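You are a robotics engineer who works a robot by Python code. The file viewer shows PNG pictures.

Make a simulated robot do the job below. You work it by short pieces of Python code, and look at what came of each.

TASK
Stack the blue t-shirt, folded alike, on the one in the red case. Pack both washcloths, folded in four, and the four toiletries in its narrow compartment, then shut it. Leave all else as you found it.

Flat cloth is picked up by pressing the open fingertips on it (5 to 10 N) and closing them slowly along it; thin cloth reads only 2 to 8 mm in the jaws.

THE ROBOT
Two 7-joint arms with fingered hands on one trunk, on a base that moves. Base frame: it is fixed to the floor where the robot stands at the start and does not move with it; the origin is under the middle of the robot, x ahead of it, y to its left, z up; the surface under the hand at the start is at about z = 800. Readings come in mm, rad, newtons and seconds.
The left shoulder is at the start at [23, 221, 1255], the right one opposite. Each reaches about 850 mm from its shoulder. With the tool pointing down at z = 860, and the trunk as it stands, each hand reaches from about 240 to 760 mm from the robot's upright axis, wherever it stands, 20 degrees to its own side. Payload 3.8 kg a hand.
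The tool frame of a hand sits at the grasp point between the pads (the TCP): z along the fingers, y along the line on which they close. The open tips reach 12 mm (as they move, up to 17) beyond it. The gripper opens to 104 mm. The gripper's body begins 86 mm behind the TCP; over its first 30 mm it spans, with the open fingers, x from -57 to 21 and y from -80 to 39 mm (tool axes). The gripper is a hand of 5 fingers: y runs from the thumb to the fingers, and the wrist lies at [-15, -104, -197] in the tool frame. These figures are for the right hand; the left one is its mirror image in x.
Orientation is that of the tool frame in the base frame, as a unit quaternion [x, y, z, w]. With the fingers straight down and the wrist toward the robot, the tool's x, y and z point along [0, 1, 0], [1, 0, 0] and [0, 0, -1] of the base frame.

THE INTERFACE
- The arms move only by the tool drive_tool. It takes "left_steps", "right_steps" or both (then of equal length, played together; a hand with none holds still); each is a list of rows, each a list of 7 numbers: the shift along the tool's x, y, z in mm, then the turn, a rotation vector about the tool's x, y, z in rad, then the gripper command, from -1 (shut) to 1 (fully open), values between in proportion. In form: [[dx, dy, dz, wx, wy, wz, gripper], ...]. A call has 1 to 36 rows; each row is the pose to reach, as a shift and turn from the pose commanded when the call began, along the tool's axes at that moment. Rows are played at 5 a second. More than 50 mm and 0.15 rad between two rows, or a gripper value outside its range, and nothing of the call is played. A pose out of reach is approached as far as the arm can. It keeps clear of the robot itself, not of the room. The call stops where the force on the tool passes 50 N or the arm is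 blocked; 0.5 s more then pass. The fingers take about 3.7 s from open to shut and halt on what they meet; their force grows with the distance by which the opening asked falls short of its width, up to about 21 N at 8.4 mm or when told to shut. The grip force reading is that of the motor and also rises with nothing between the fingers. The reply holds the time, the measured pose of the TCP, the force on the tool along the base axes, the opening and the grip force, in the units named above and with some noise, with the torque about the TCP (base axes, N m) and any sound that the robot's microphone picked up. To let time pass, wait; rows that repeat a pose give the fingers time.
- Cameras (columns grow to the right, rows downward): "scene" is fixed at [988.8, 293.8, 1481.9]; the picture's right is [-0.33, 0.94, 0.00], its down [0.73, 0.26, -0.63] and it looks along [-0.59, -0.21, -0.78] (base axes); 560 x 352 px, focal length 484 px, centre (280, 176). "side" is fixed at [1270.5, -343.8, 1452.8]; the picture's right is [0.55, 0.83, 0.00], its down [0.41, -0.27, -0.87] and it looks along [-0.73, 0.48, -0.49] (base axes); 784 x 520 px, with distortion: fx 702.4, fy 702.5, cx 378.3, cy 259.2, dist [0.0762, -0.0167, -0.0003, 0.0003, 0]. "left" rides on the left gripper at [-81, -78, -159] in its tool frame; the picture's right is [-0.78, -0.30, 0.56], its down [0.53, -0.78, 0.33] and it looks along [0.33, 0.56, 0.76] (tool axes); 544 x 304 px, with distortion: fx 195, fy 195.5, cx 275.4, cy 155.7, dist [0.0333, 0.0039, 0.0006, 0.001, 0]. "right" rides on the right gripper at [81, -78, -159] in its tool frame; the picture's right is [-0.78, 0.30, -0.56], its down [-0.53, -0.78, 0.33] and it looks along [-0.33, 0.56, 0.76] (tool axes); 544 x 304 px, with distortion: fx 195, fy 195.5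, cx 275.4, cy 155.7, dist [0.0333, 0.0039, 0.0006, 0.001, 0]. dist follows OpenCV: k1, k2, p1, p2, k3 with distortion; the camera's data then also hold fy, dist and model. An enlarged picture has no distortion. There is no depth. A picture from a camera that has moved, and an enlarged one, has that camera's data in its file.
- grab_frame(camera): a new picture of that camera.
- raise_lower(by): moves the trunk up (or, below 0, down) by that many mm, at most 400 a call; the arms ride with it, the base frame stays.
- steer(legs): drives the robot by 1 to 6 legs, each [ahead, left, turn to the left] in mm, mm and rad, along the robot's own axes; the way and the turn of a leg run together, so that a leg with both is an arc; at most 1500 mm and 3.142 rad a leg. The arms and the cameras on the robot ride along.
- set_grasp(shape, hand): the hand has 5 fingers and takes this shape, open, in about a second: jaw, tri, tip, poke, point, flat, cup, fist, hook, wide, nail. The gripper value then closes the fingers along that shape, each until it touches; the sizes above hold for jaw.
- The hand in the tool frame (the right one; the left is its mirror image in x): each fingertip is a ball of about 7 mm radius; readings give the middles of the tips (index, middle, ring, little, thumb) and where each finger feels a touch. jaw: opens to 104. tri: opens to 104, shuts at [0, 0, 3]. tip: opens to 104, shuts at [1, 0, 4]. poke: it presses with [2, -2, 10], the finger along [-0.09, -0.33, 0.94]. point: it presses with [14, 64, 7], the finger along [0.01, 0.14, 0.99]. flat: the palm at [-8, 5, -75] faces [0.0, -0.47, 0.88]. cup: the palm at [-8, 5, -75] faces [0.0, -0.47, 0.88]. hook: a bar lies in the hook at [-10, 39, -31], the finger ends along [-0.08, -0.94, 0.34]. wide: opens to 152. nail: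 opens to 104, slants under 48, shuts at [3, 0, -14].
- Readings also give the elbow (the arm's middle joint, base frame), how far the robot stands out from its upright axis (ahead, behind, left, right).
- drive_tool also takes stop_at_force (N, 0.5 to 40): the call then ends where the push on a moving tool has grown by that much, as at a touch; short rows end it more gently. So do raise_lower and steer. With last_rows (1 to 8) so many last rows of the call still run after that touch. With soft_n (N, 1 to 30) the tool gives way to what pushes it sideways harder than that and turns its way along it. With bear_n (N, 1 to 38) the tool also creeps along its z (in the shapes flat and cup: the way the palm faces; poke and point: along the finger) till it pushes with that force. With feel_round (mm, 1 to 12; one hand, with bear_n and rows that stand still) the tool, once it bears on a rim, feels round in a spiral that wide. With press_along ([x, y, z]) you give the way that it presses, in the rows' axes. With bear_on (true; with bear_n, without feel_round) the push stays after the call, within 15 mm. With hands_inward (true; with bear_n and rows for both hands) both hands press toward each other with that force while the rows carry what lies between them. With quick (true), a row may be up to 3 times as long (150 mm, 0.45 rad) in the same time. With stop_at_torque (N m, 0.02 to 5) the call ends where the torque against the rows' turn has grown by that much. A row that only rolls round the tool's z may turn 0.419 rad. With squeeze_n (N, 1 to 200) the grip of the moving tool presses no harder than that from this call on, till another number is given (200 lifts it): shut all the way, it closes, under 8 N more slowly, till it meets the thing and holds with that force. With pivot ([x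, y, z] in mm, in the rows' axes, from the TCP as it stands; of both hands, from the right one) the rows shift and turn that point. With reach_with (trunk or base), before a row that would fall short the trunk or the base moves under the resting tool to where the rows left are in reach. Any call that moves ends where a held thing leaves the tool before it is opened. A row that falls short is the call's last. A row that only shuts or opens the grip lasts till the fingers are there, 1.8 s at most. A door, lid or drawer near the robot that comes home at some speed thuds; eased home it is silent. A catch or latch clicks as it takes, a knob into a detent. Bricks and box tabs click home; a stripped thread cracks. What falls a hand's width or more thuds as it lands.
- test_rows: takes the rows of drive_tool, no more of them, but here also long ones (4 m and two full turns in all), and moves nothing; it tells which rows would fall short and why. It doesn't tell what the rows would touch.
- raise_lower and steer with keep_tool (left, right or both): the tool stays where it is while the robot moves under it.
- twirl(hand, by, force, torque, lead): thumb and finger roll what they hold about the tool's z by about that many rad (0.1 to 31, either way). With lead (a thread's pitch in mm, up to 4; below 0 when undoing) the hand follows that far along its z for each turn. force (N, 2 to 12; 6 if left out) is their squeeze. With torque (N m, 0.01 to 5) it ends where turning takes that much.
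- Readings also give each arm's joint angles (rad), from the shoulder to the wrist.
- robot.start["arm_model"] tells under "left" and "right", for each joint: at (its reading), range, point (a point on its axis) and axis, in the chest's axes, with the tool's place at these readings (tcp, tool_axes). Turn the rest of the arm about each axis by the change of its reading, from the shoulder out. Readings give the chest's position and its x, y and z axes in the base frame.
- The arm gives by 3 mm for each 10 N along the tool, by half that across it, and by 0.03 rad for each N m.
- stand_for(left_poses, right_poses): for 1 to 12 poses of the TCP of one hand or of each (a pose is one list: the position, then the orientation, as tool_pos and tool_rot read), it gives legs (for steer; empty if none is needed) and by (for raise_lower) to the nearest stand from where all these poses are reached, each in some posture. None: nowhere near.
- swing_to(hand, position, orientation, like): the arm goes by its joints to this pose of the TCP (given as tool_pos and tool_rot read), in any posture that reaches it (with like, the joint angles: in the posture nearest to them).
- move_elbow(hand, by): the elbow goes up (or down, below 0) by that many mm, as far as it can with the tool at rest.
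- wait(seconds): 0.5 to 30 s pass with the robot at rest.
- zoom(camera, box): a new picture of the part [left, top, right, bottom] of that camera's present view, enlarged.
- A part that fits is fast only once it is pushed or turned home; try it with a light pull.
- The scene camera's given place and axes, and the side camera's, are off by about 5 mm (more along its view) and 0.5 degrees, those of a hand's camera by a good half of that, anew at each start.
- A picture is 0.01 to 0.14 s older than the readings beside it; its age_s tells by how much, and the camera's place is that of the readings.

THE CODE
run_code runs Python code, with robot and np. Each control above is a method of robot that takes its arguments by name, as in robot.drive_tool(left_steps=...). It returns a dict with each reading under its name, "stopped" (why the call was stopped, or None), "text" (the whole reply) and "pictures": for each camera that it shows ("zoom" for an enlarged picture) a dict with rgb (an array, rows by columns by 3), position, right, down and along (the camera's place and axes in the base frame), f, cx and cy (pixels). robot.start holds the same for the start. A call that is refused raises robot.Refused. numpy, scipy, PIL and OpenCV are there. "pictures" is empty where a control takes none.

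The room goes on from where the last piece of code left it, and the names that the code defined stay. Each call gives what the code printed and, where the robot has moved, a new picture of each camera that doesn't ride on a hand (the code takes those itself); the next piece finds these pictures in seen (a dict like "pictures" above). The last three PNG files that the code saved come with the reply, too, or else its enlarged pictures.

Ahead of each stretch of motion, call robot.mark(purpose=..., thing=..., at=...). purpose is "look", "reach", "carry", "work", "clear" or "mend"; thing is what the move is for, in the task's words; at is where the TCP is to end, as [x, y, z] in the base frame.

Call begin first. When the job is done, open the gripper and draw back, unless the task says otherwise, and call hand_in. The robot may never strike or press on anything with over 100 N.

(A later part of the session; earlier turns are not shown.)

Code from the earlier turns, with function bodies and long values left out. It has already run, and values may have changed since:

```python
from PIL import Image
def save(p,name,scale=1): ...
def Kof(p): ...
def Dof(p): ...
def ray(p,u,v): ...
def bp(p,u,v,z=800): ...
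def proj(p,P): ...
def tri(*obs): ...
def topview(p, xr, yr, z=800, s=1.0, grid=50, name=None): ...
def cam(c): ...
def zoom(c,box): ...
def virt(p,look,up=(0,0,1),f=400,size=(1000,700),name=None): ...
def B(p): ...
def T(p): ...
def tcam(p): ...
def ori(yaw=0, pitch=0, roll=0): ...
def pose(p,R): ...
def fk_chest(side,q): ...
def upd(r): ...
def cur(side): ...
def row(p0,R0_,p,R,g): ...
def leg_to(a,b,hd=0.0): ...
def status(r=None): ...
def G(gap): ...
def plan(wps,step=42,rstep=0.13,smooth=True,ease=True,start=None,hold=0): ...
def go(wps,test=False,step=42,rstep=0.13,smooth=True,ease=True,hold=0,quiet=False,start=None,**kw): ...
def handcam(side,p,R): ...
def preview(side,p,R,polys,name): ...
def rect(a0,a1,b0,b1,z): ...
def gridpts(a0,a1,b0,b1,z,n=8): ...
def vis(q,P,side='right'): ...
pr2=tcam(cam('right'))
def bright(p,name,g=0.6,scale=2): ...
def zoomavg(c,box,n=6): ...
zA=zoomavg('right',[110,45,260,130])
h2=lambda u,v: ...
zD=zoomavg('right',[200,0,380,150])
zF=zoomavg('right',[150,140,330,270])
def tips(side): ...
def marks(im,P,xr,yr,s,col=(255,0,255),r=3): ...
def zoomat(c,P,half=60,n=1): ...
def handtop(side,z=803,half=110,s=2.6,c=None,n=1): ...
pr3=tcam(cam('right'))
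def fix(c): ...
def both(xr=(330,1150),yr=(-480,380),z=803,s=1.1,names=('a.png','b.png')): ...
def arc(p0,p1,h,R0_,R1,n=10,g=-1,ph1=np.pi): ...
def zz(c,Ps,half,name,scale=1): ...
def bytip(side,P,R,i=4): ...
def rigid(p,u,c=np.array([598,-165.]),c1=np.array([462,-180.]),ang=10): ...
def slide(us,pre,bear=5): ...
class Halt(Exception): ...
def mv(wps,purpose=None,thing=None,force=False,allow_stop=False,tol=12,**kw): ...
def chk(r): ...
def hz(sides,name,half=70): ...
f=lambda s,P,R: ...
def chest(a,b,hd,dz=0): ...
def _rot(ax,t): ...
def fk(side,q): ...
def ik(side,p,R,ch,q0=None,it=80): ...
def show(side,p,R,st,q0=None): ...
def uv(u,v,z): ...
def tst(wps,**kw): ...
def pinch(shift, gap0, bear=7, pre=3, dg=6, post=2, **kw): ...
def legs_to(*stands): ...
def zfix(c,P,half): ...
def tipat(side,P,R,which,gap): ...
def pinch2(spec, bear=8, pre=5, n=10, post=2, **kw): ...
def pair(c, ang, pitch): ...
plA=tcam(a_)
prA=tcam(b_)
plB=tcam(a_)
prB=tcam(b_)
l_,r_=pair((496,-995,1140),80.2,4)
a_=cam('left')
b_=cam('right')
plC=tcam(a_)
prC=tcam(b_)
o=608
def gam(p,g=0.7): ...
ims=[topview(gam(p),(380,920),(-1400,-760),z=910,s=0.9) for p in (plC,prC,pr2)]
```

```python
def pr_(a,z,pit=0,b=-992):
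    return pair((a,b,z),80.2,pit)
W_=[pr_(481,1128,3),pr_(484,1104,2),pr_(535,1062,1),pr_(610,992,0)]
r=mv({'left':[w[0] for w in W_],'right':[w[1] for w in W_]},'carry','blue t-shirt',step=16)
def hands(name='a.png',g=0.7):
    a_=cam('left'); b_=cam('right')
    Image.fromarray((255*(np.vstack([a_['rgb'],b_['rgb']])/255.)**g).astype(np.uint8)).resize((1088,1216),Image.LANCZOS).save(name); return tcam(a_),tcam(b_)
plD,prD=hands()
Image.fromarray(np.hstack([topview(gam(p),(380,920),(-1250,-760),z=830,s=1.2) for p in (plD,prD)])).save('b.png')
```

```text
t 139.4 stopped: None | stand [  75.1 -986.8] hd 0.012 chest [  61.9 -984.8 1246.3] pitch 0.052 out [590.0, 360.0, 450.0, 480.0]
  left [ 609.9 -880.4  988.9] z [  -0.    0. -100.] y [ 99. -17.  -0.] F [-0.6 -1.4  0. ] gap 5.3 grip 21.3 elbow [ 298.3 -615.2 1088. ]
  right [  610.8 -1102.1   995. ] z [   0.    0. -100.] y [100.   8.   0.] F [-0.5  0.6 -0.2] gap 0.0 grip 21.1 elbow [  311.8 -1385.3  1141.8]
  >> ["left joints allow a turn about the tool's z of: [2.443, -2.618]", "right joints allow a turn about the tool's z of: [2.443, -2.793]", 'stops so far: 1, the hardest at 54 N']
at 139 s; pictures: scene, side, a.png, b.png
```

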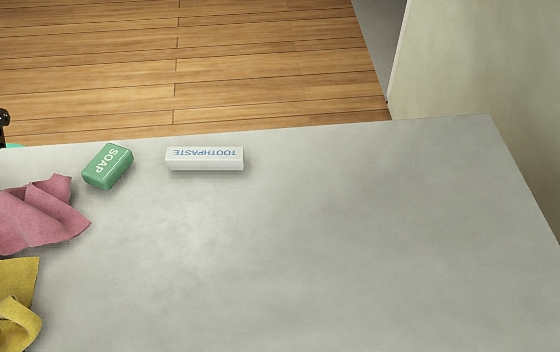

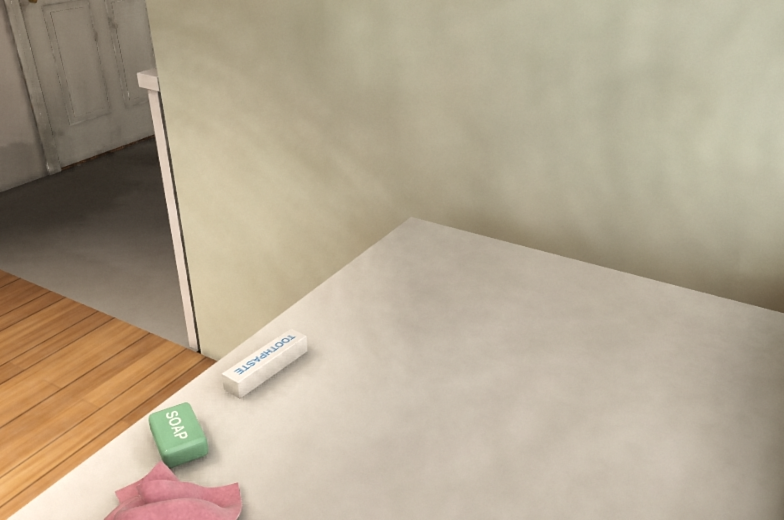

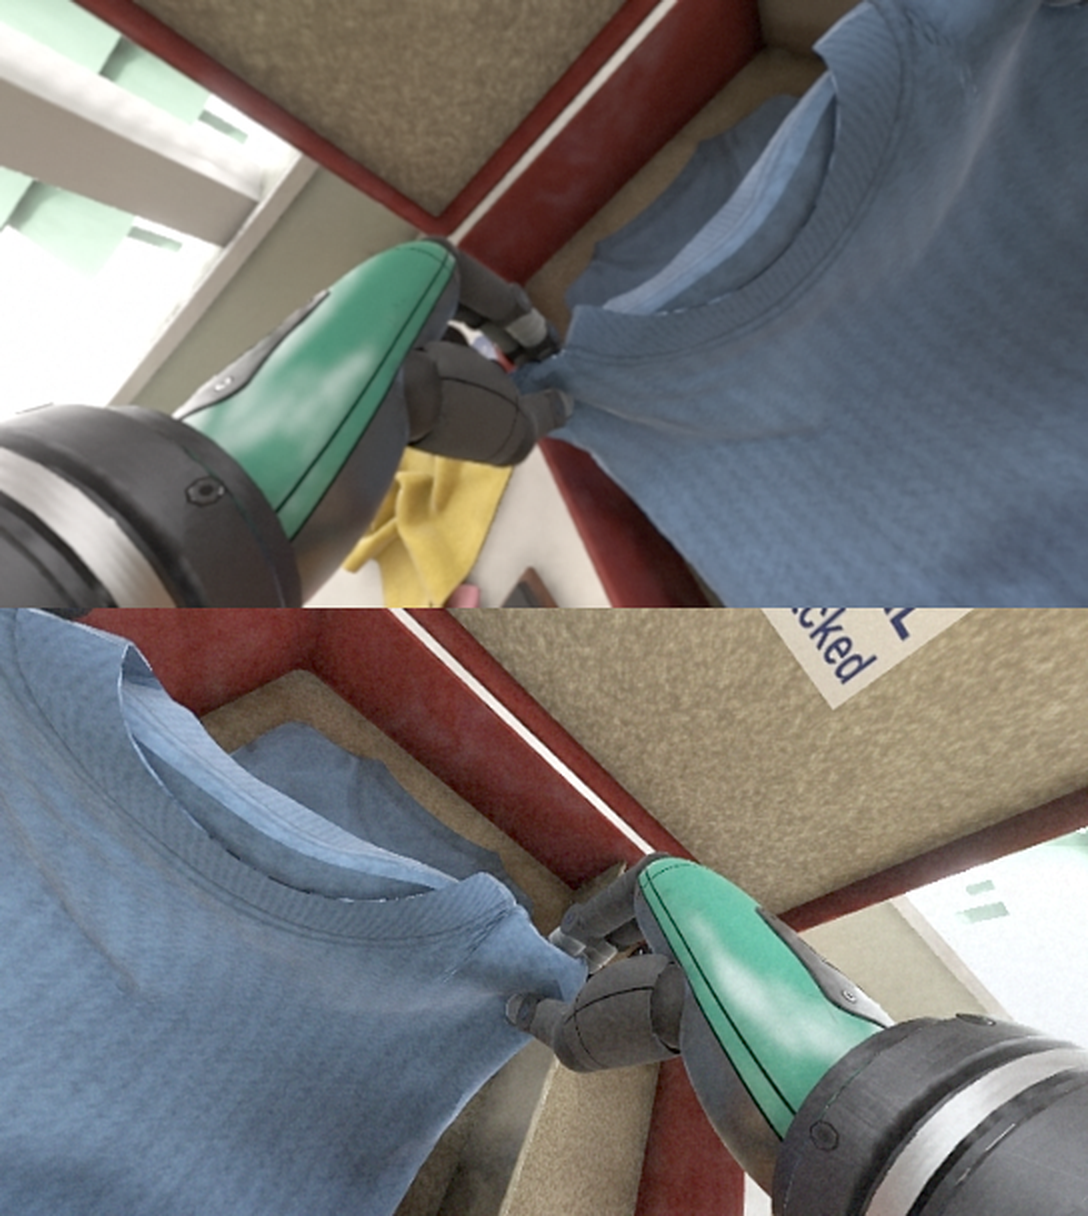

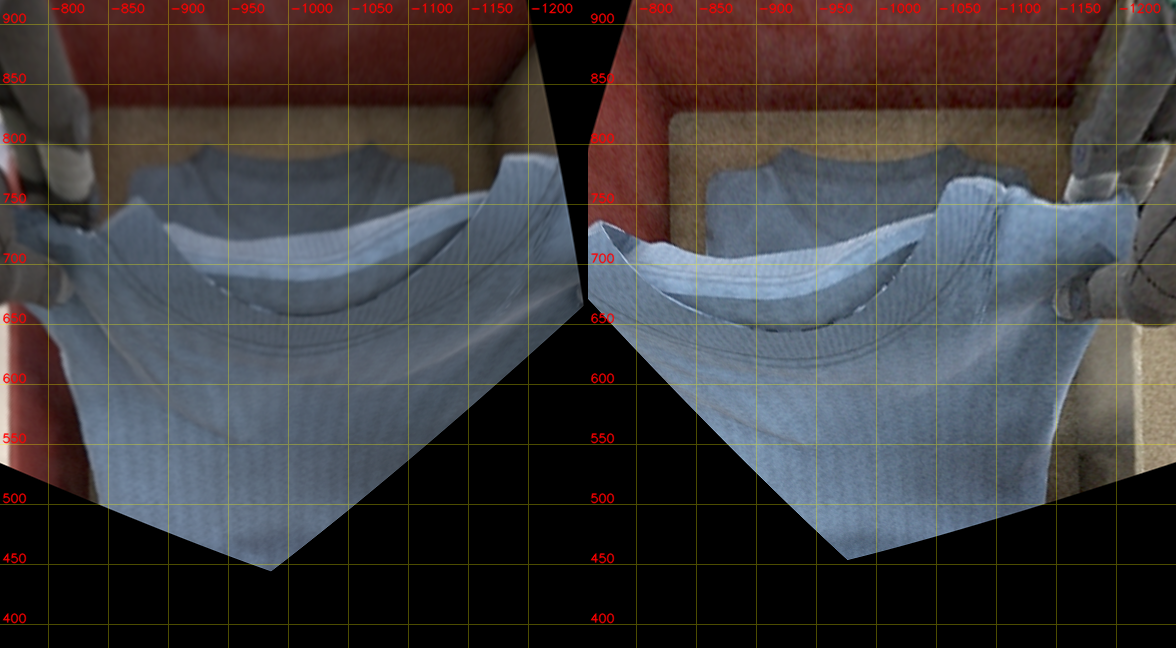

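```python
W_=[pr_(680,925,0,-995),pr_(722,880,0,-997),pr_(736,860,0,-997)]
r=mv({'left':[w[0] for w in W_],'right':[w[1] for w in W_]},'carry','blue t-shirt',step=16)
plE,prE=hands()
Image.fromarray(np.hstack([topview(gam(p),(500,920),(-1250,-760),z=840,s=1.2) for p in (plE,prE)])).save('b.png')
```

```text
t 142.5 stopped: None | stand [  75.1 -986.9] hd 0.012 chest [  61.6 -984.7 1246.3] pitch 0.052 out [720.0, 360.0, 350.0, 390.0]
  left [ 735.8 -885.4  857.4] z [  -0.    0. -100.] y [ 99. -16.  -0.] F [-0.8 -1.6  0.5] gap 5.3 grip 20.8 elbow [ 340.4 -712.  1085. ]
  right [  735.3 -1107.8   862.3] z [   0.    0. -100.] y [100.   7.   0.] F [-0.8  1.1  0.7] gap 0.0 grip 21.5 elbow [  348.6 -1291.   1107.9]
  >> ["left joints allow a turn about the tool's z of: [0.698, -1.047]", "right joints allow a turn about the tool's z of: [1.047, -0.873]", 'stops so far: 1, the hardest at 54 N']
at 143 s; pictures: scene, side, a.png, b.png
```

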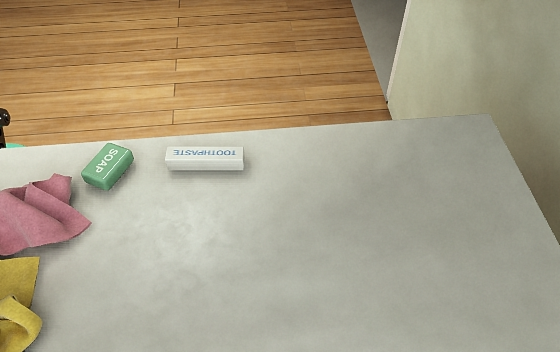

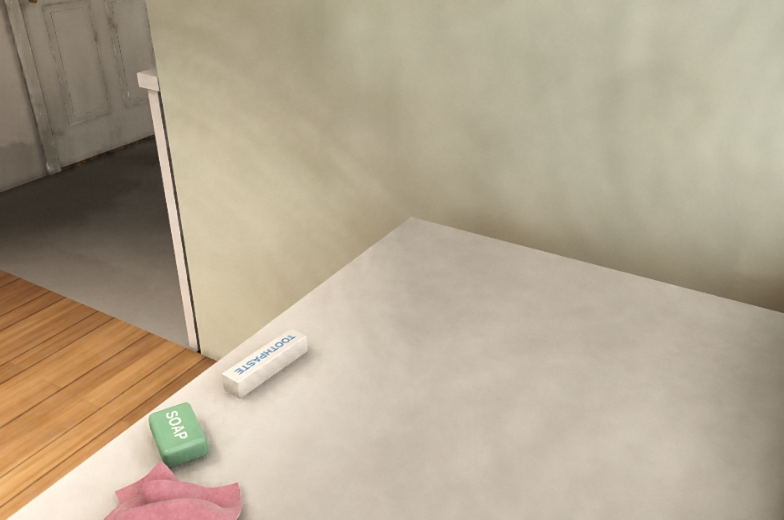

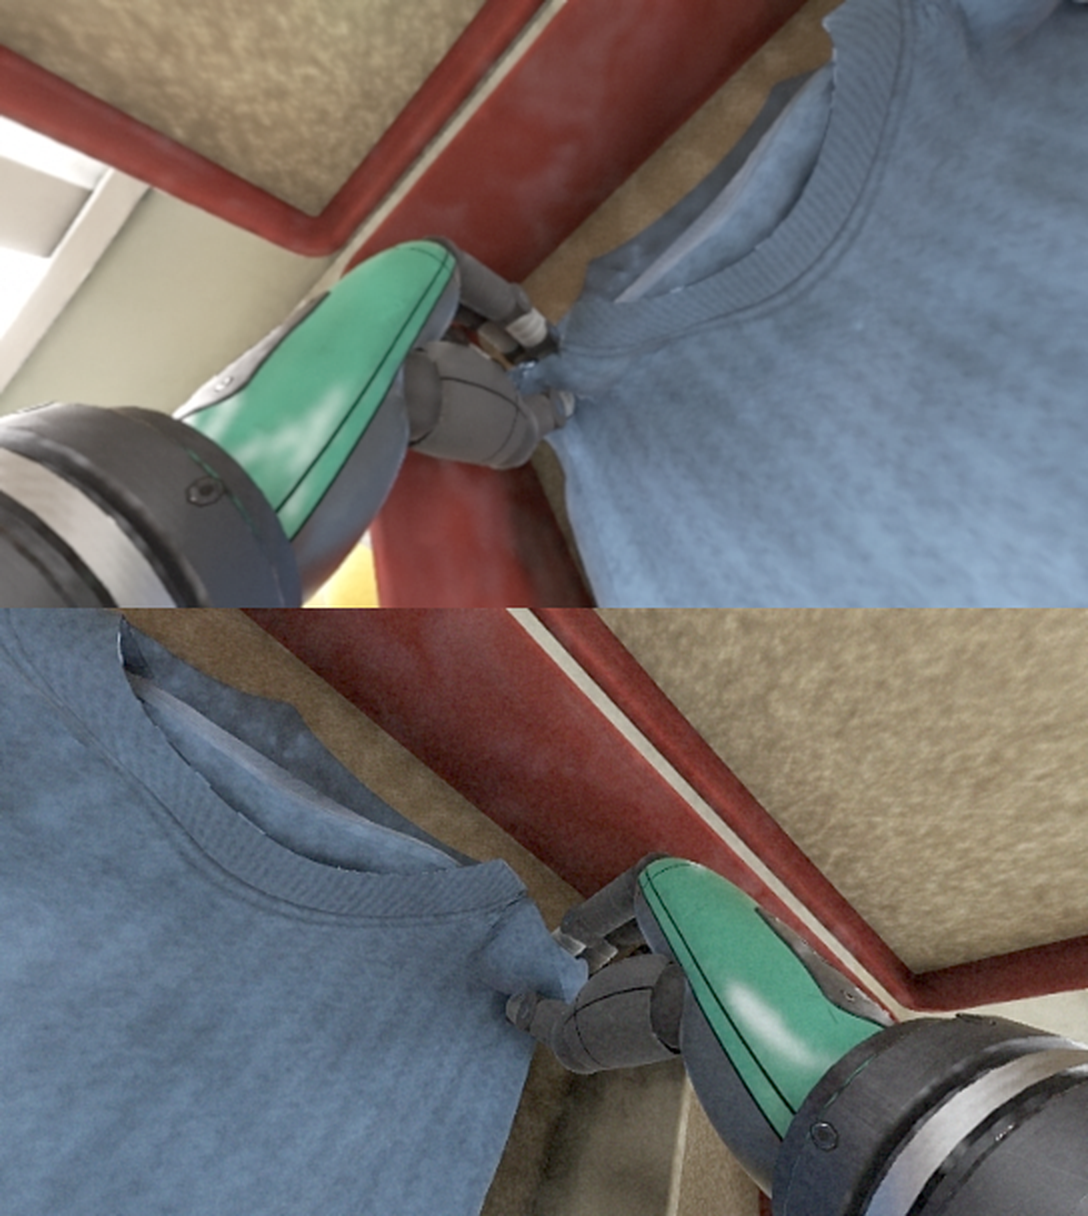

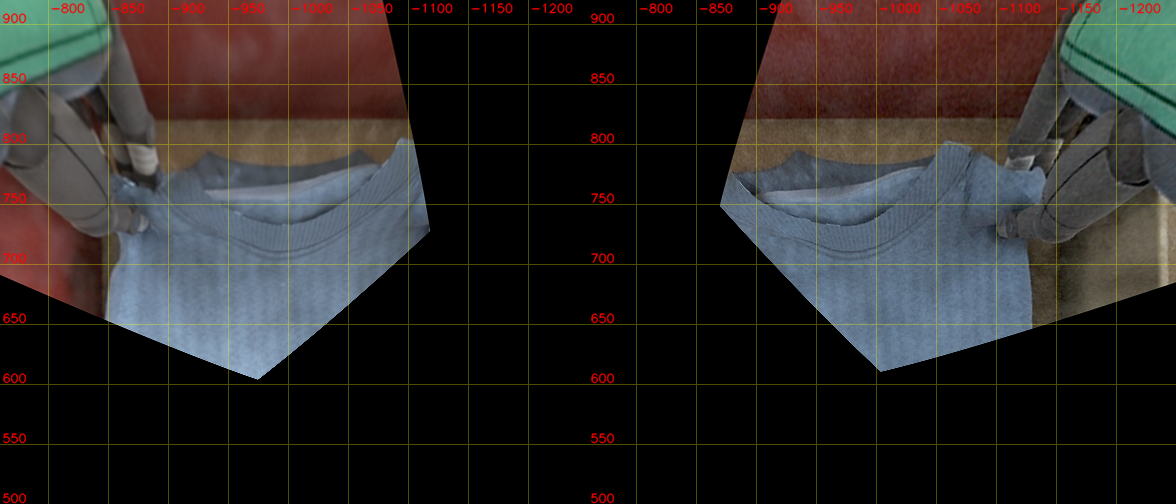

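```python
pL_,RL_=cur('left'); pR_,RR_=cur('right')
wp={'left':[(pL_+[9,-7,-3],None,-1),(pL_+[20,-7,-4],None,G(26)),(pL_+[32,-7,-3],None,G(52))],
    'right':[(pR_+[2,-7,-3],None,-1),(pR_+[12,-7,-4],None,G(26)),(pR_+[24,-7,-3],None,G(52))]}
r=mv(wp,'clear','blue t-shirt',step=4,ease=False,hold=2)
plE,prE=hands()
```

```text
t 145.2 stopped: None | stand [  75.1 -986.8] hd 0.012 chest [  61.9 -984.8 1246.3] pitch 0.053 out [760.0, 360.0, 320.0, 360.0]
  left [ 767.4 -892.7  854.8] z [  -0.    0. -100.] y [ 99. -16.  -0.] F [ 0.  -0.7  0.2] gap 50.4 grip 0.0 elbow [ 360.4 -756.6 1110.9]
  right [  759.7 -1115.7   859.7] z [   0.    0. -100.] y [100.   7.   0.] F [ 0.1 -0.4 -0.2] gap 50.4 grip 0.1 elbow [  359.2 -1268.3  1115. ]
  >> ['left_mean force: [0.31, -0.46, 0.16]', 'right_mean force: [0.11, -0.43, -0.04]', "left joints allow a turn about the tool's z of: [0.349, -0.524]", "right joints allow a turn about the tool's z of: [0.873, -0.524]", 'stops so far: 1, the hardest at 54 N']
at 145 s; pictures: scene, side, a.png
```

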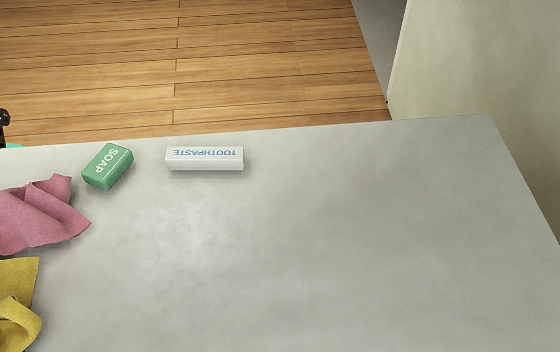

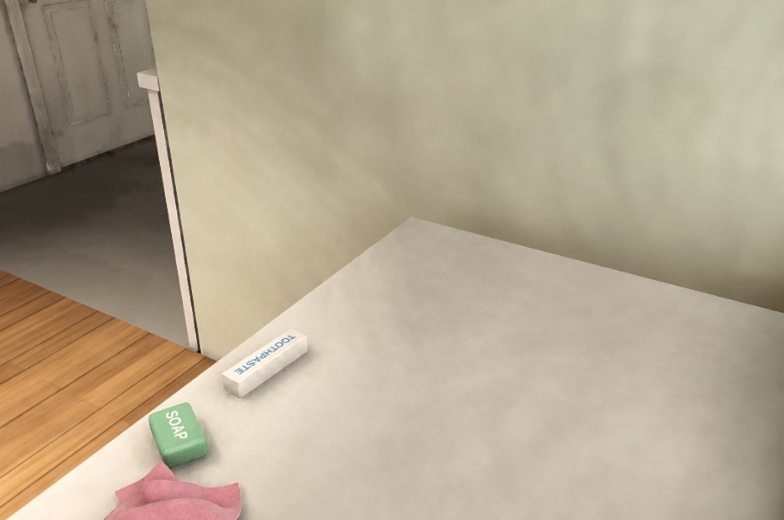

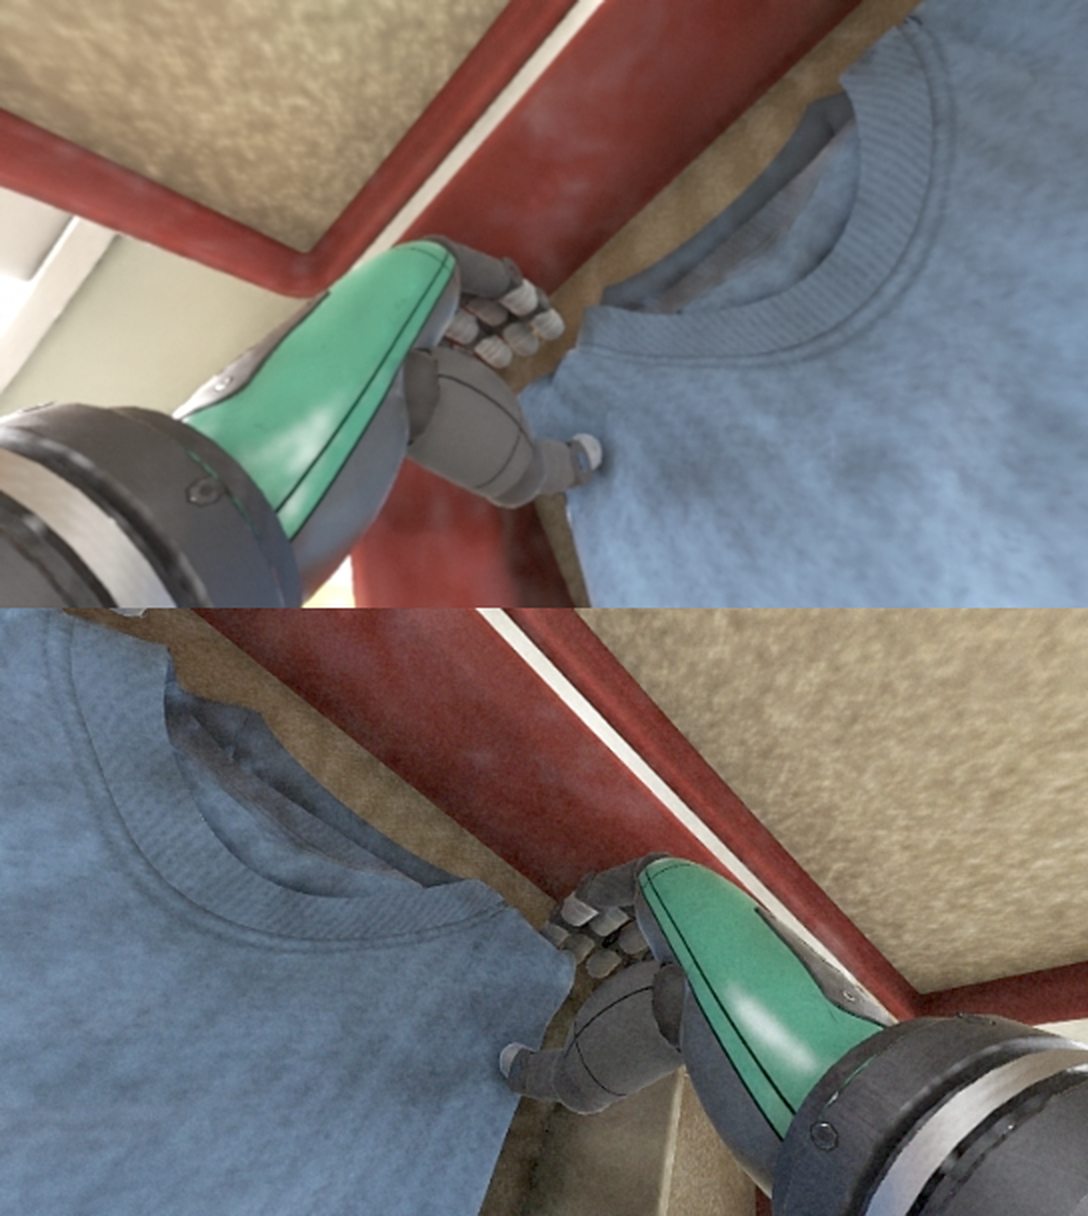

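```python
pL_,RL_=cur('left'); pR_,RR_=cur('right')
wp={'left':[(pL_+[6,0,25],None,G(54)),(pL_+[-10,5,90],None,G(54)),((560,-850,1080),ori(-10,-4),G(54))],
    'right':[(pR_+[12,0,22],None,G(54)),(pR_+[-4,-5,90],None,G(54)),((560,-1140,1080),ori(10,-4),G(54))]}
r=mv(wp,'clear','blue t-shirt',step=40)
plF,prF=hands()
Image.fromarray(np.hstack([topview(gam(p),(400,900),(-1220,-780),z=835,s=1.4) for p in (plF,prF)])).save('b.png')
```

```text
t 147.6 stopped: None | stand [  75.1 -986.8] hd 0.012 chest [  61.3 -984.6 1246.9] pitch 0.052 out [560.0, 360.0, 470.0, 520.0]
  left [ 560.5 -848.2 1079.9] z [  -7.    1. -100.] y [ 98. -18.  -7.] F [-0.2 -0.6  0.7] gap 53.0 grip 0.0 elbow [ 299.9 -589.7 1120. ]
  right [  560.2 -1139.9  1079.5] z [  -6.   -1. -100.] y [98. 17. -6.] F [ 0.2 -0.3  0.2] gap 53.0 grip 0.1 elbow [  288.2 -1423.9  1181. ]
  >> ["left joints allow a turn about the tool's z of: [3.316, -2.618]", "right joints allow a turn about the tool's z of: [2.618, -3.316]", 'stops so far: 1, the hardest at 54 N']
at 148 s; pictures: scene, side, a.png, b.png
```

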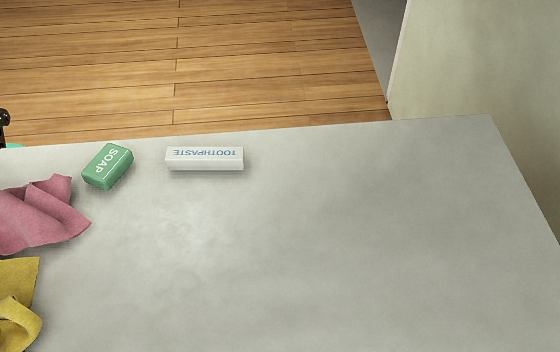

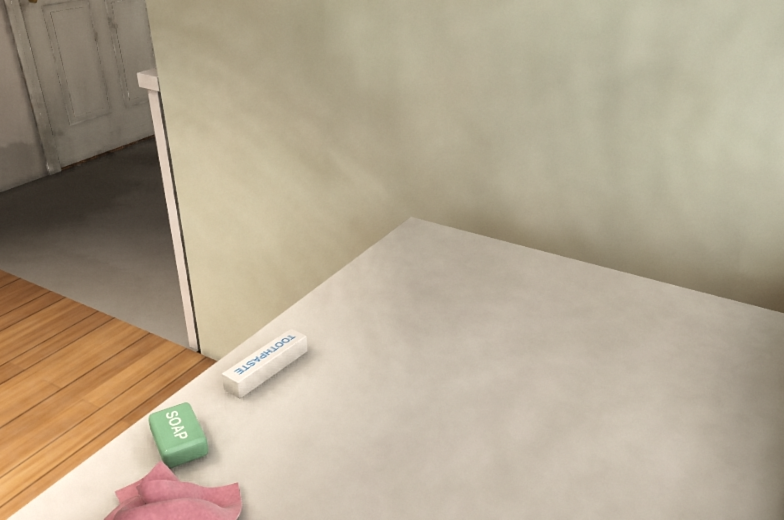

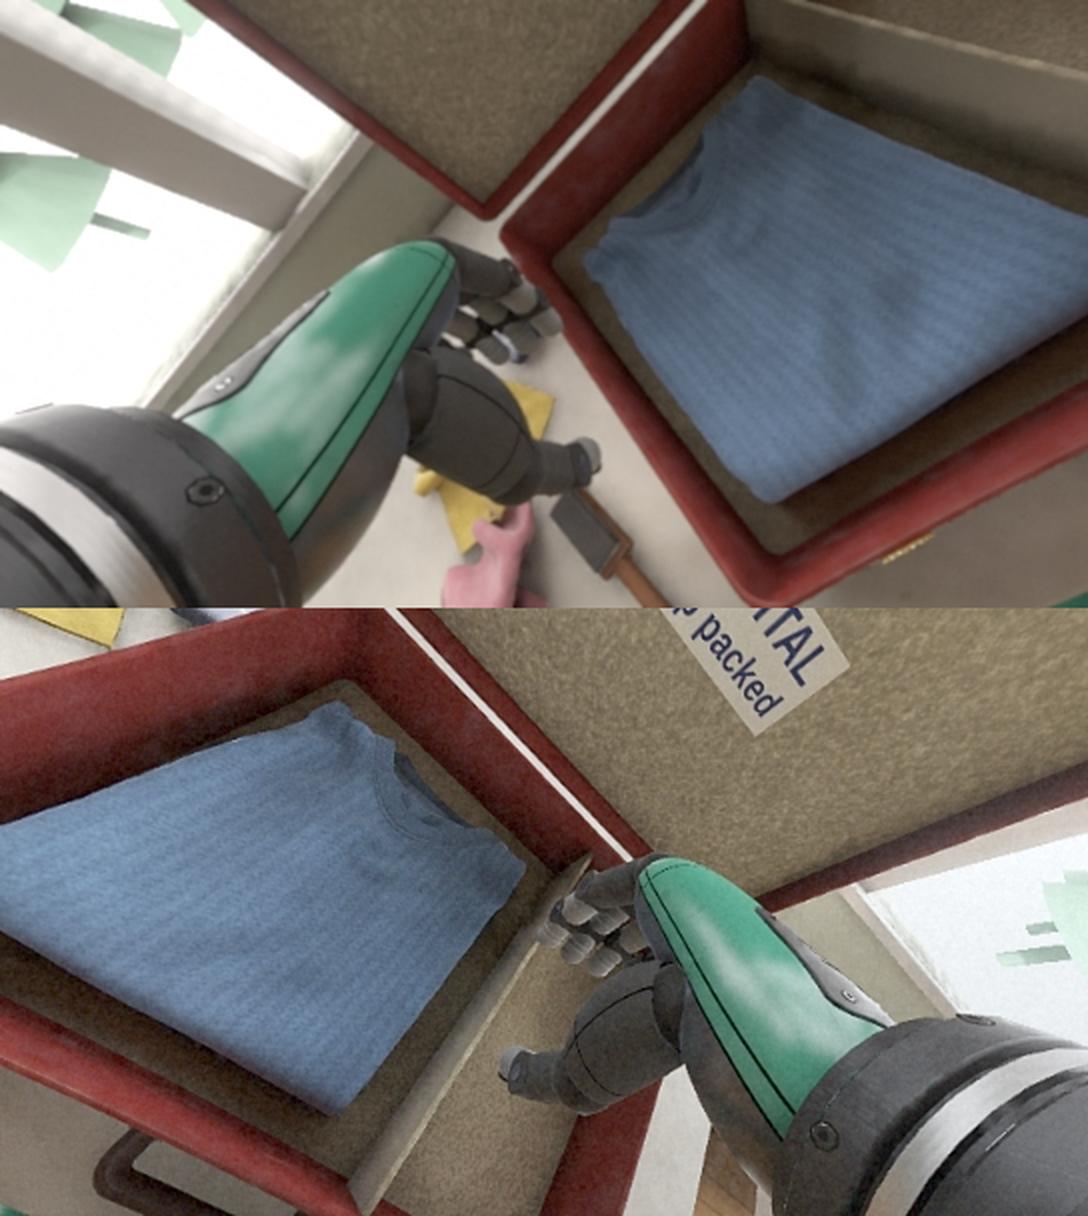

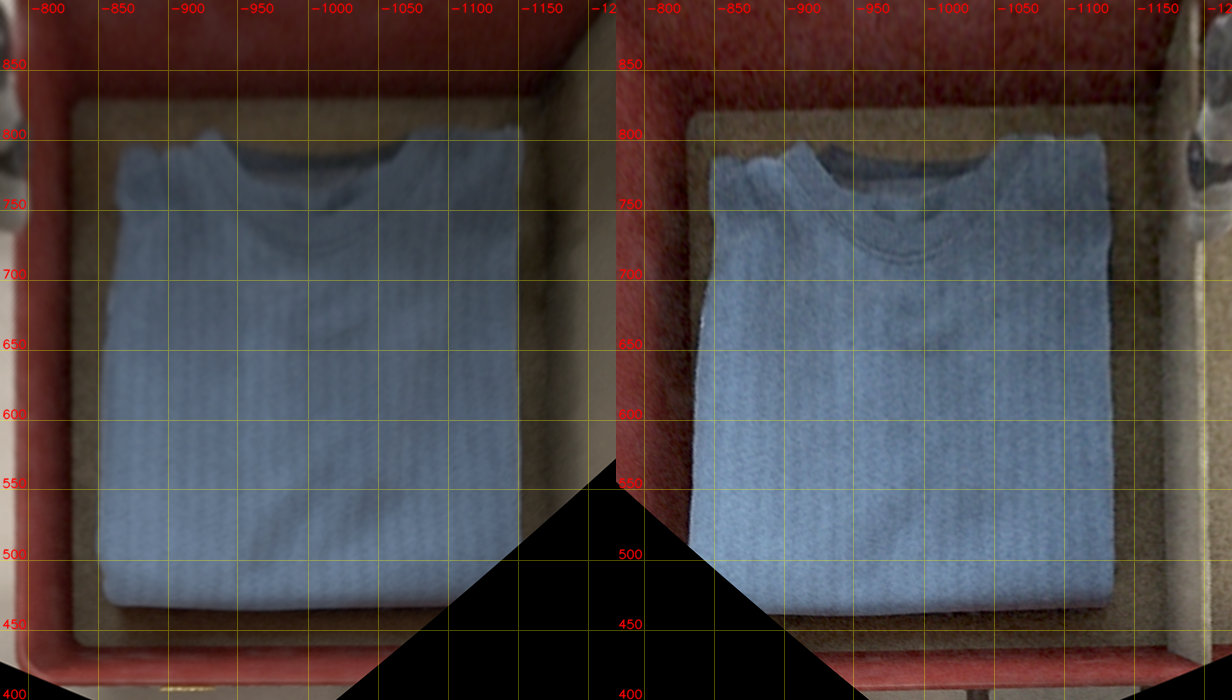

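```python
bright(zoomavg('right',[140,30,280,160],2),'a.png',0.7)
Image.fromarray(np.hstack([topview(gam(prF),(380,900),(-1420,-1100),z=z,s=1.5) for z in (808,910)])).save('b.png')
bright(zoomavg('left',[190,160,350,304],2),'c.png',0.9)
```

```text
at 148 s; pictures: a.png, b.png, c.png
```

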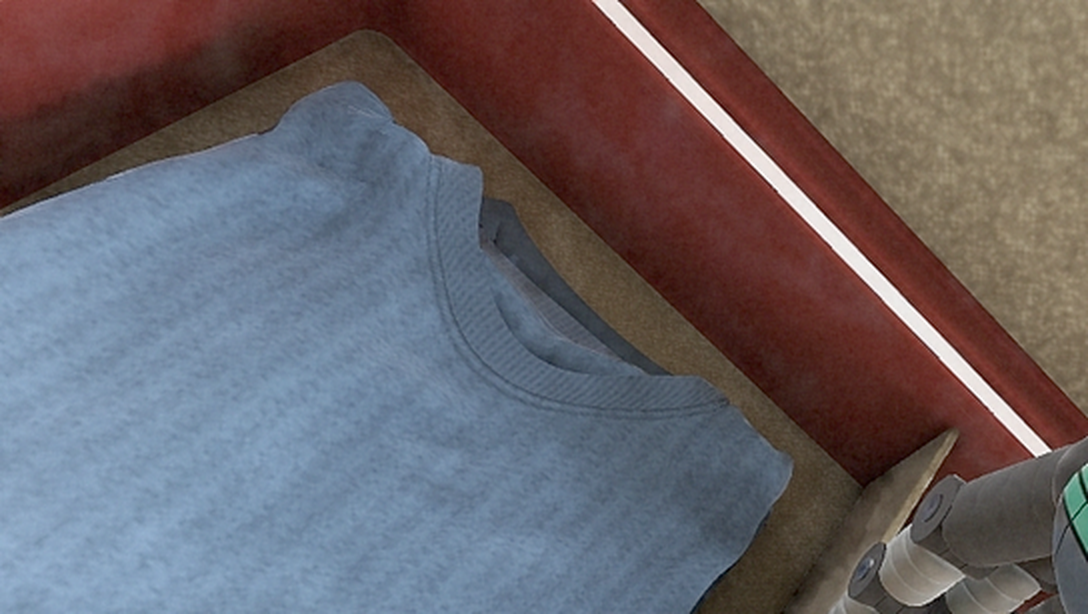

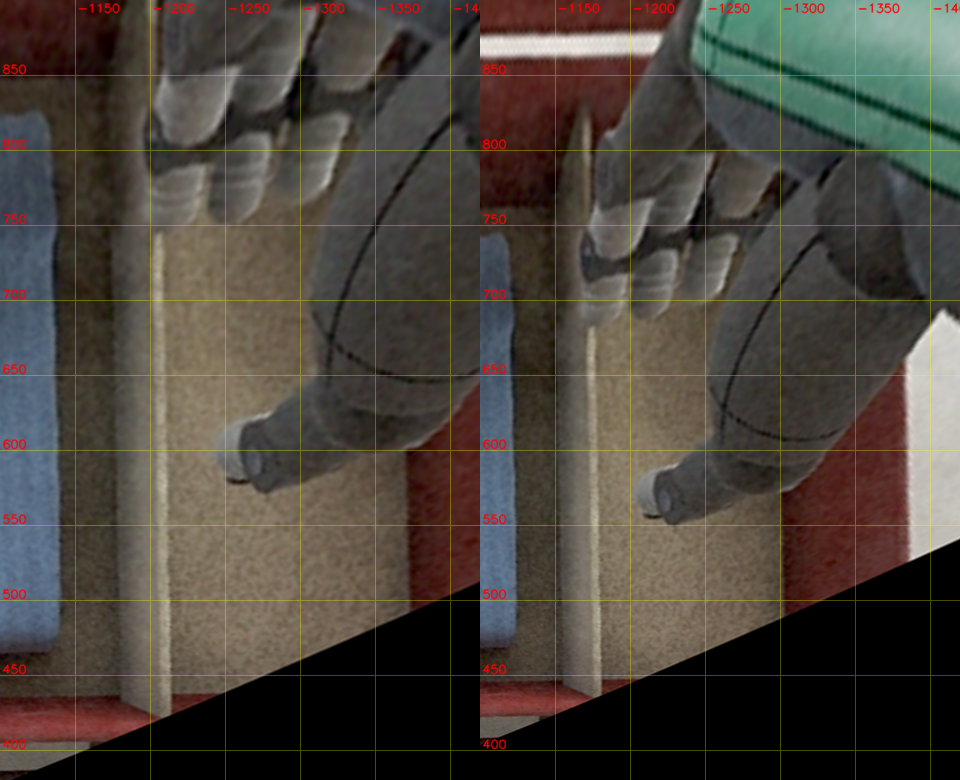

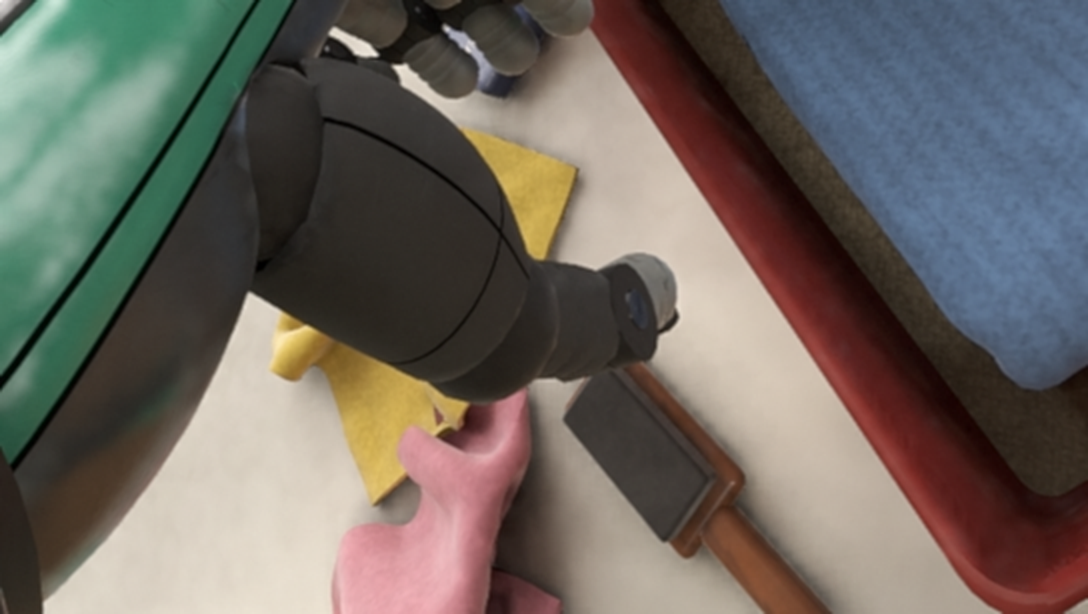

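```python
robot.mark(purpose='reach',thing='washcloths',at=list(B((600,-620,1080))))
r=chk(robot.steer(legs=legs_to((110,-480,0))))
plG,prG=hands(g=0.9)
zl=zoomavg('left',[290,0,544,260],2); zr=zoomavg('right',[30,20,330,280],2)
Image.fromarray(np.hstack([topview(p,(400,920),(-780,-380),z=810,s=1.6) for p in (zl,zr)])).save('b.png')
```

```text
t 150.9 stopped: None | stand [ 113.4 -475.9] hd 0.003 chest [  97.3 -480.2 1247.2] pitch 0.052 out [560.0, 370.0, 470.0, 520.0]
  left [ 597.4 -347.6 1079.4] z [  -7.    1. -100.] y [ 98. -19.  -7.] F [-0.3 -0.7 -0.3] gap 53.0 grip 0.0 elbow [ 339.4  -85.7 1119.8]
  right [ 594.6 -638.8 1079.3] z [  -6.   -1. -100.] y [98. 16. -6.] F [-0.1 -0.4 -0.2] gap 53.0 grip 0.0 elbow [ 321.2 -920.1 1180.9]
at 151 s; pictures: scene, side, a.png, b.png
```

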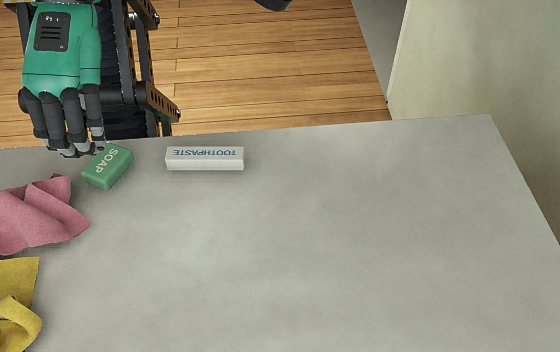

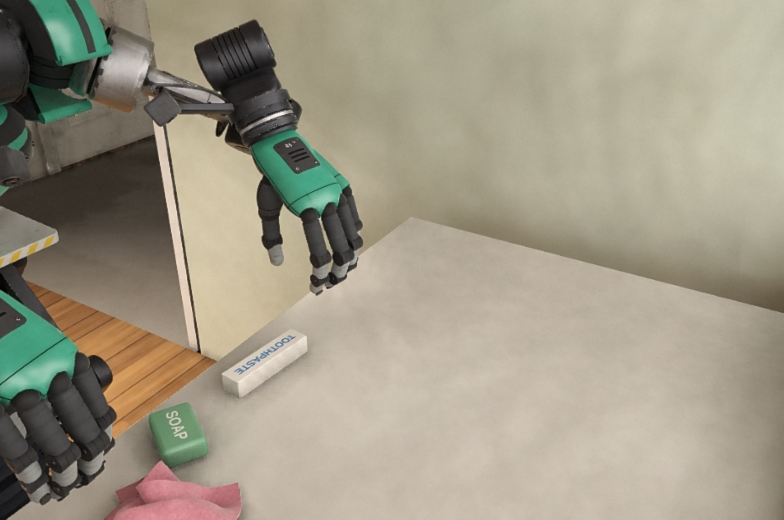

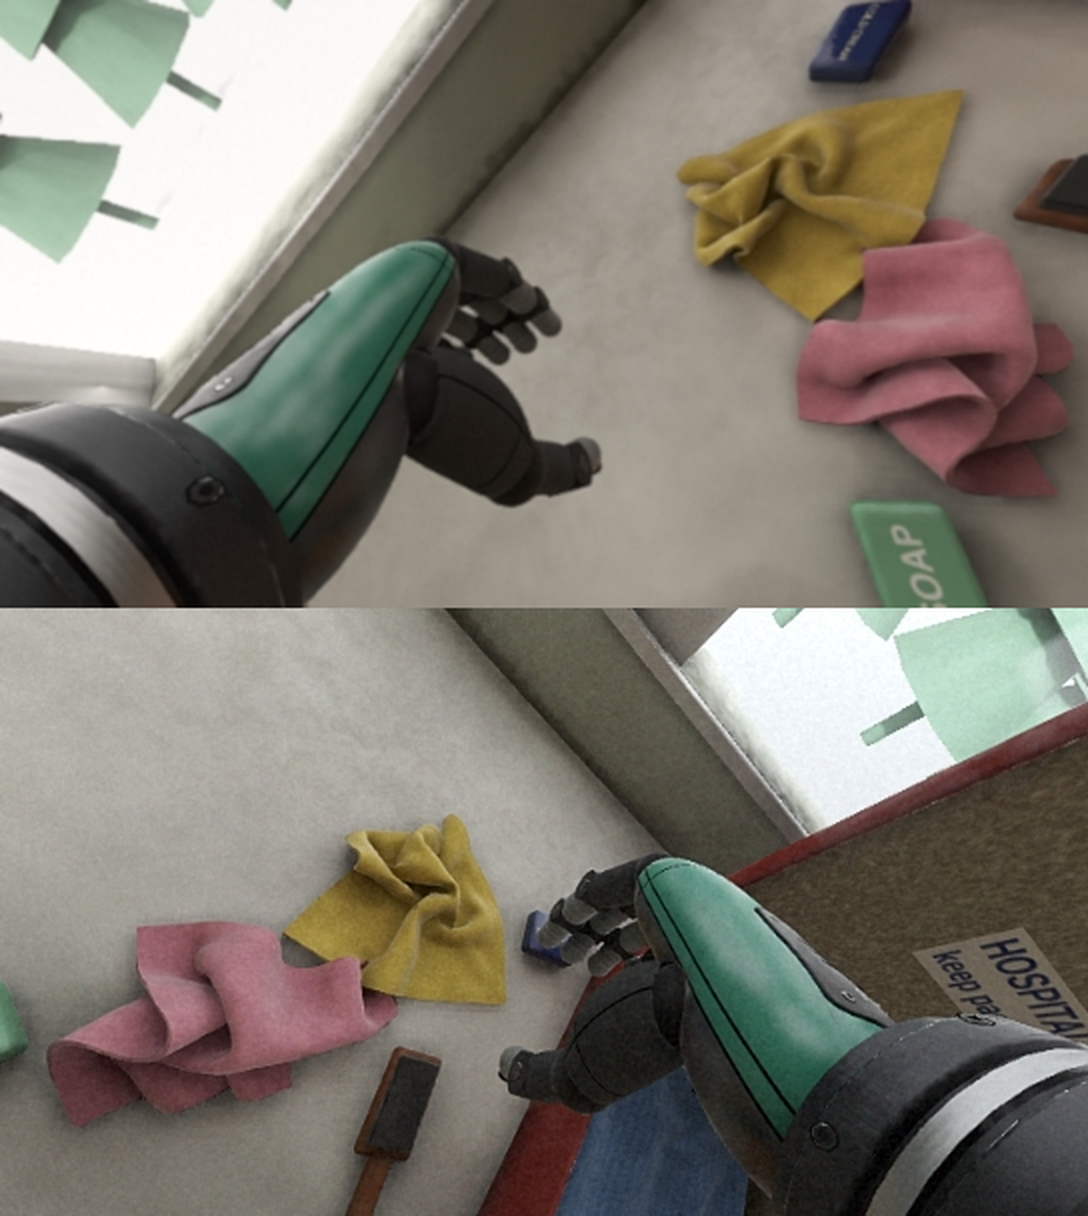

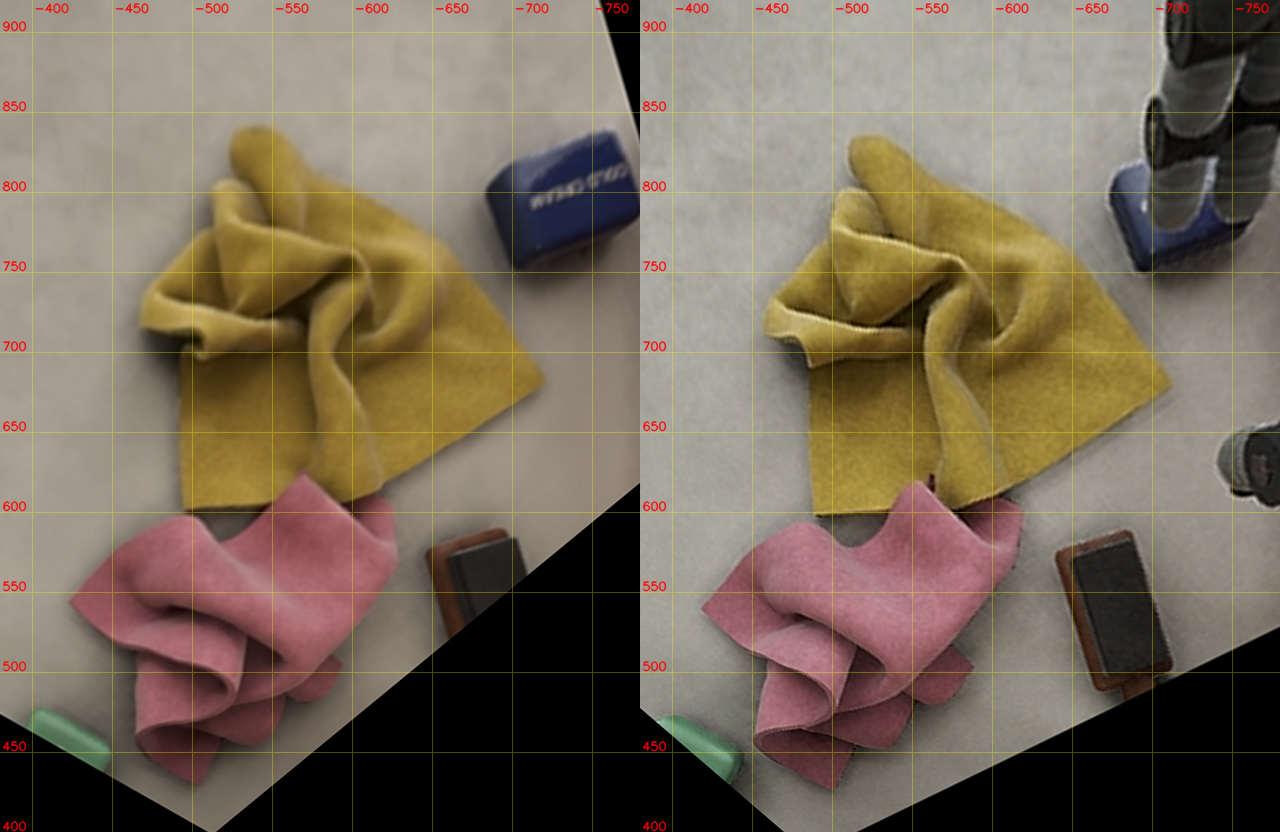

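```python
zr=zoomavg('right',[15,140,215,270],3); zl=zoomavg('left',[385,95,544,260],3)
bright(zr,'a.png',0.9,2.2); bright(zl,'b.png',0.9,2.2)
zs=zfix('scene',(520,-500,810),60); bright(zs,'c.png',1,2)
```

```text
at 151 s; pictures: a.png, b.png, c.png
```

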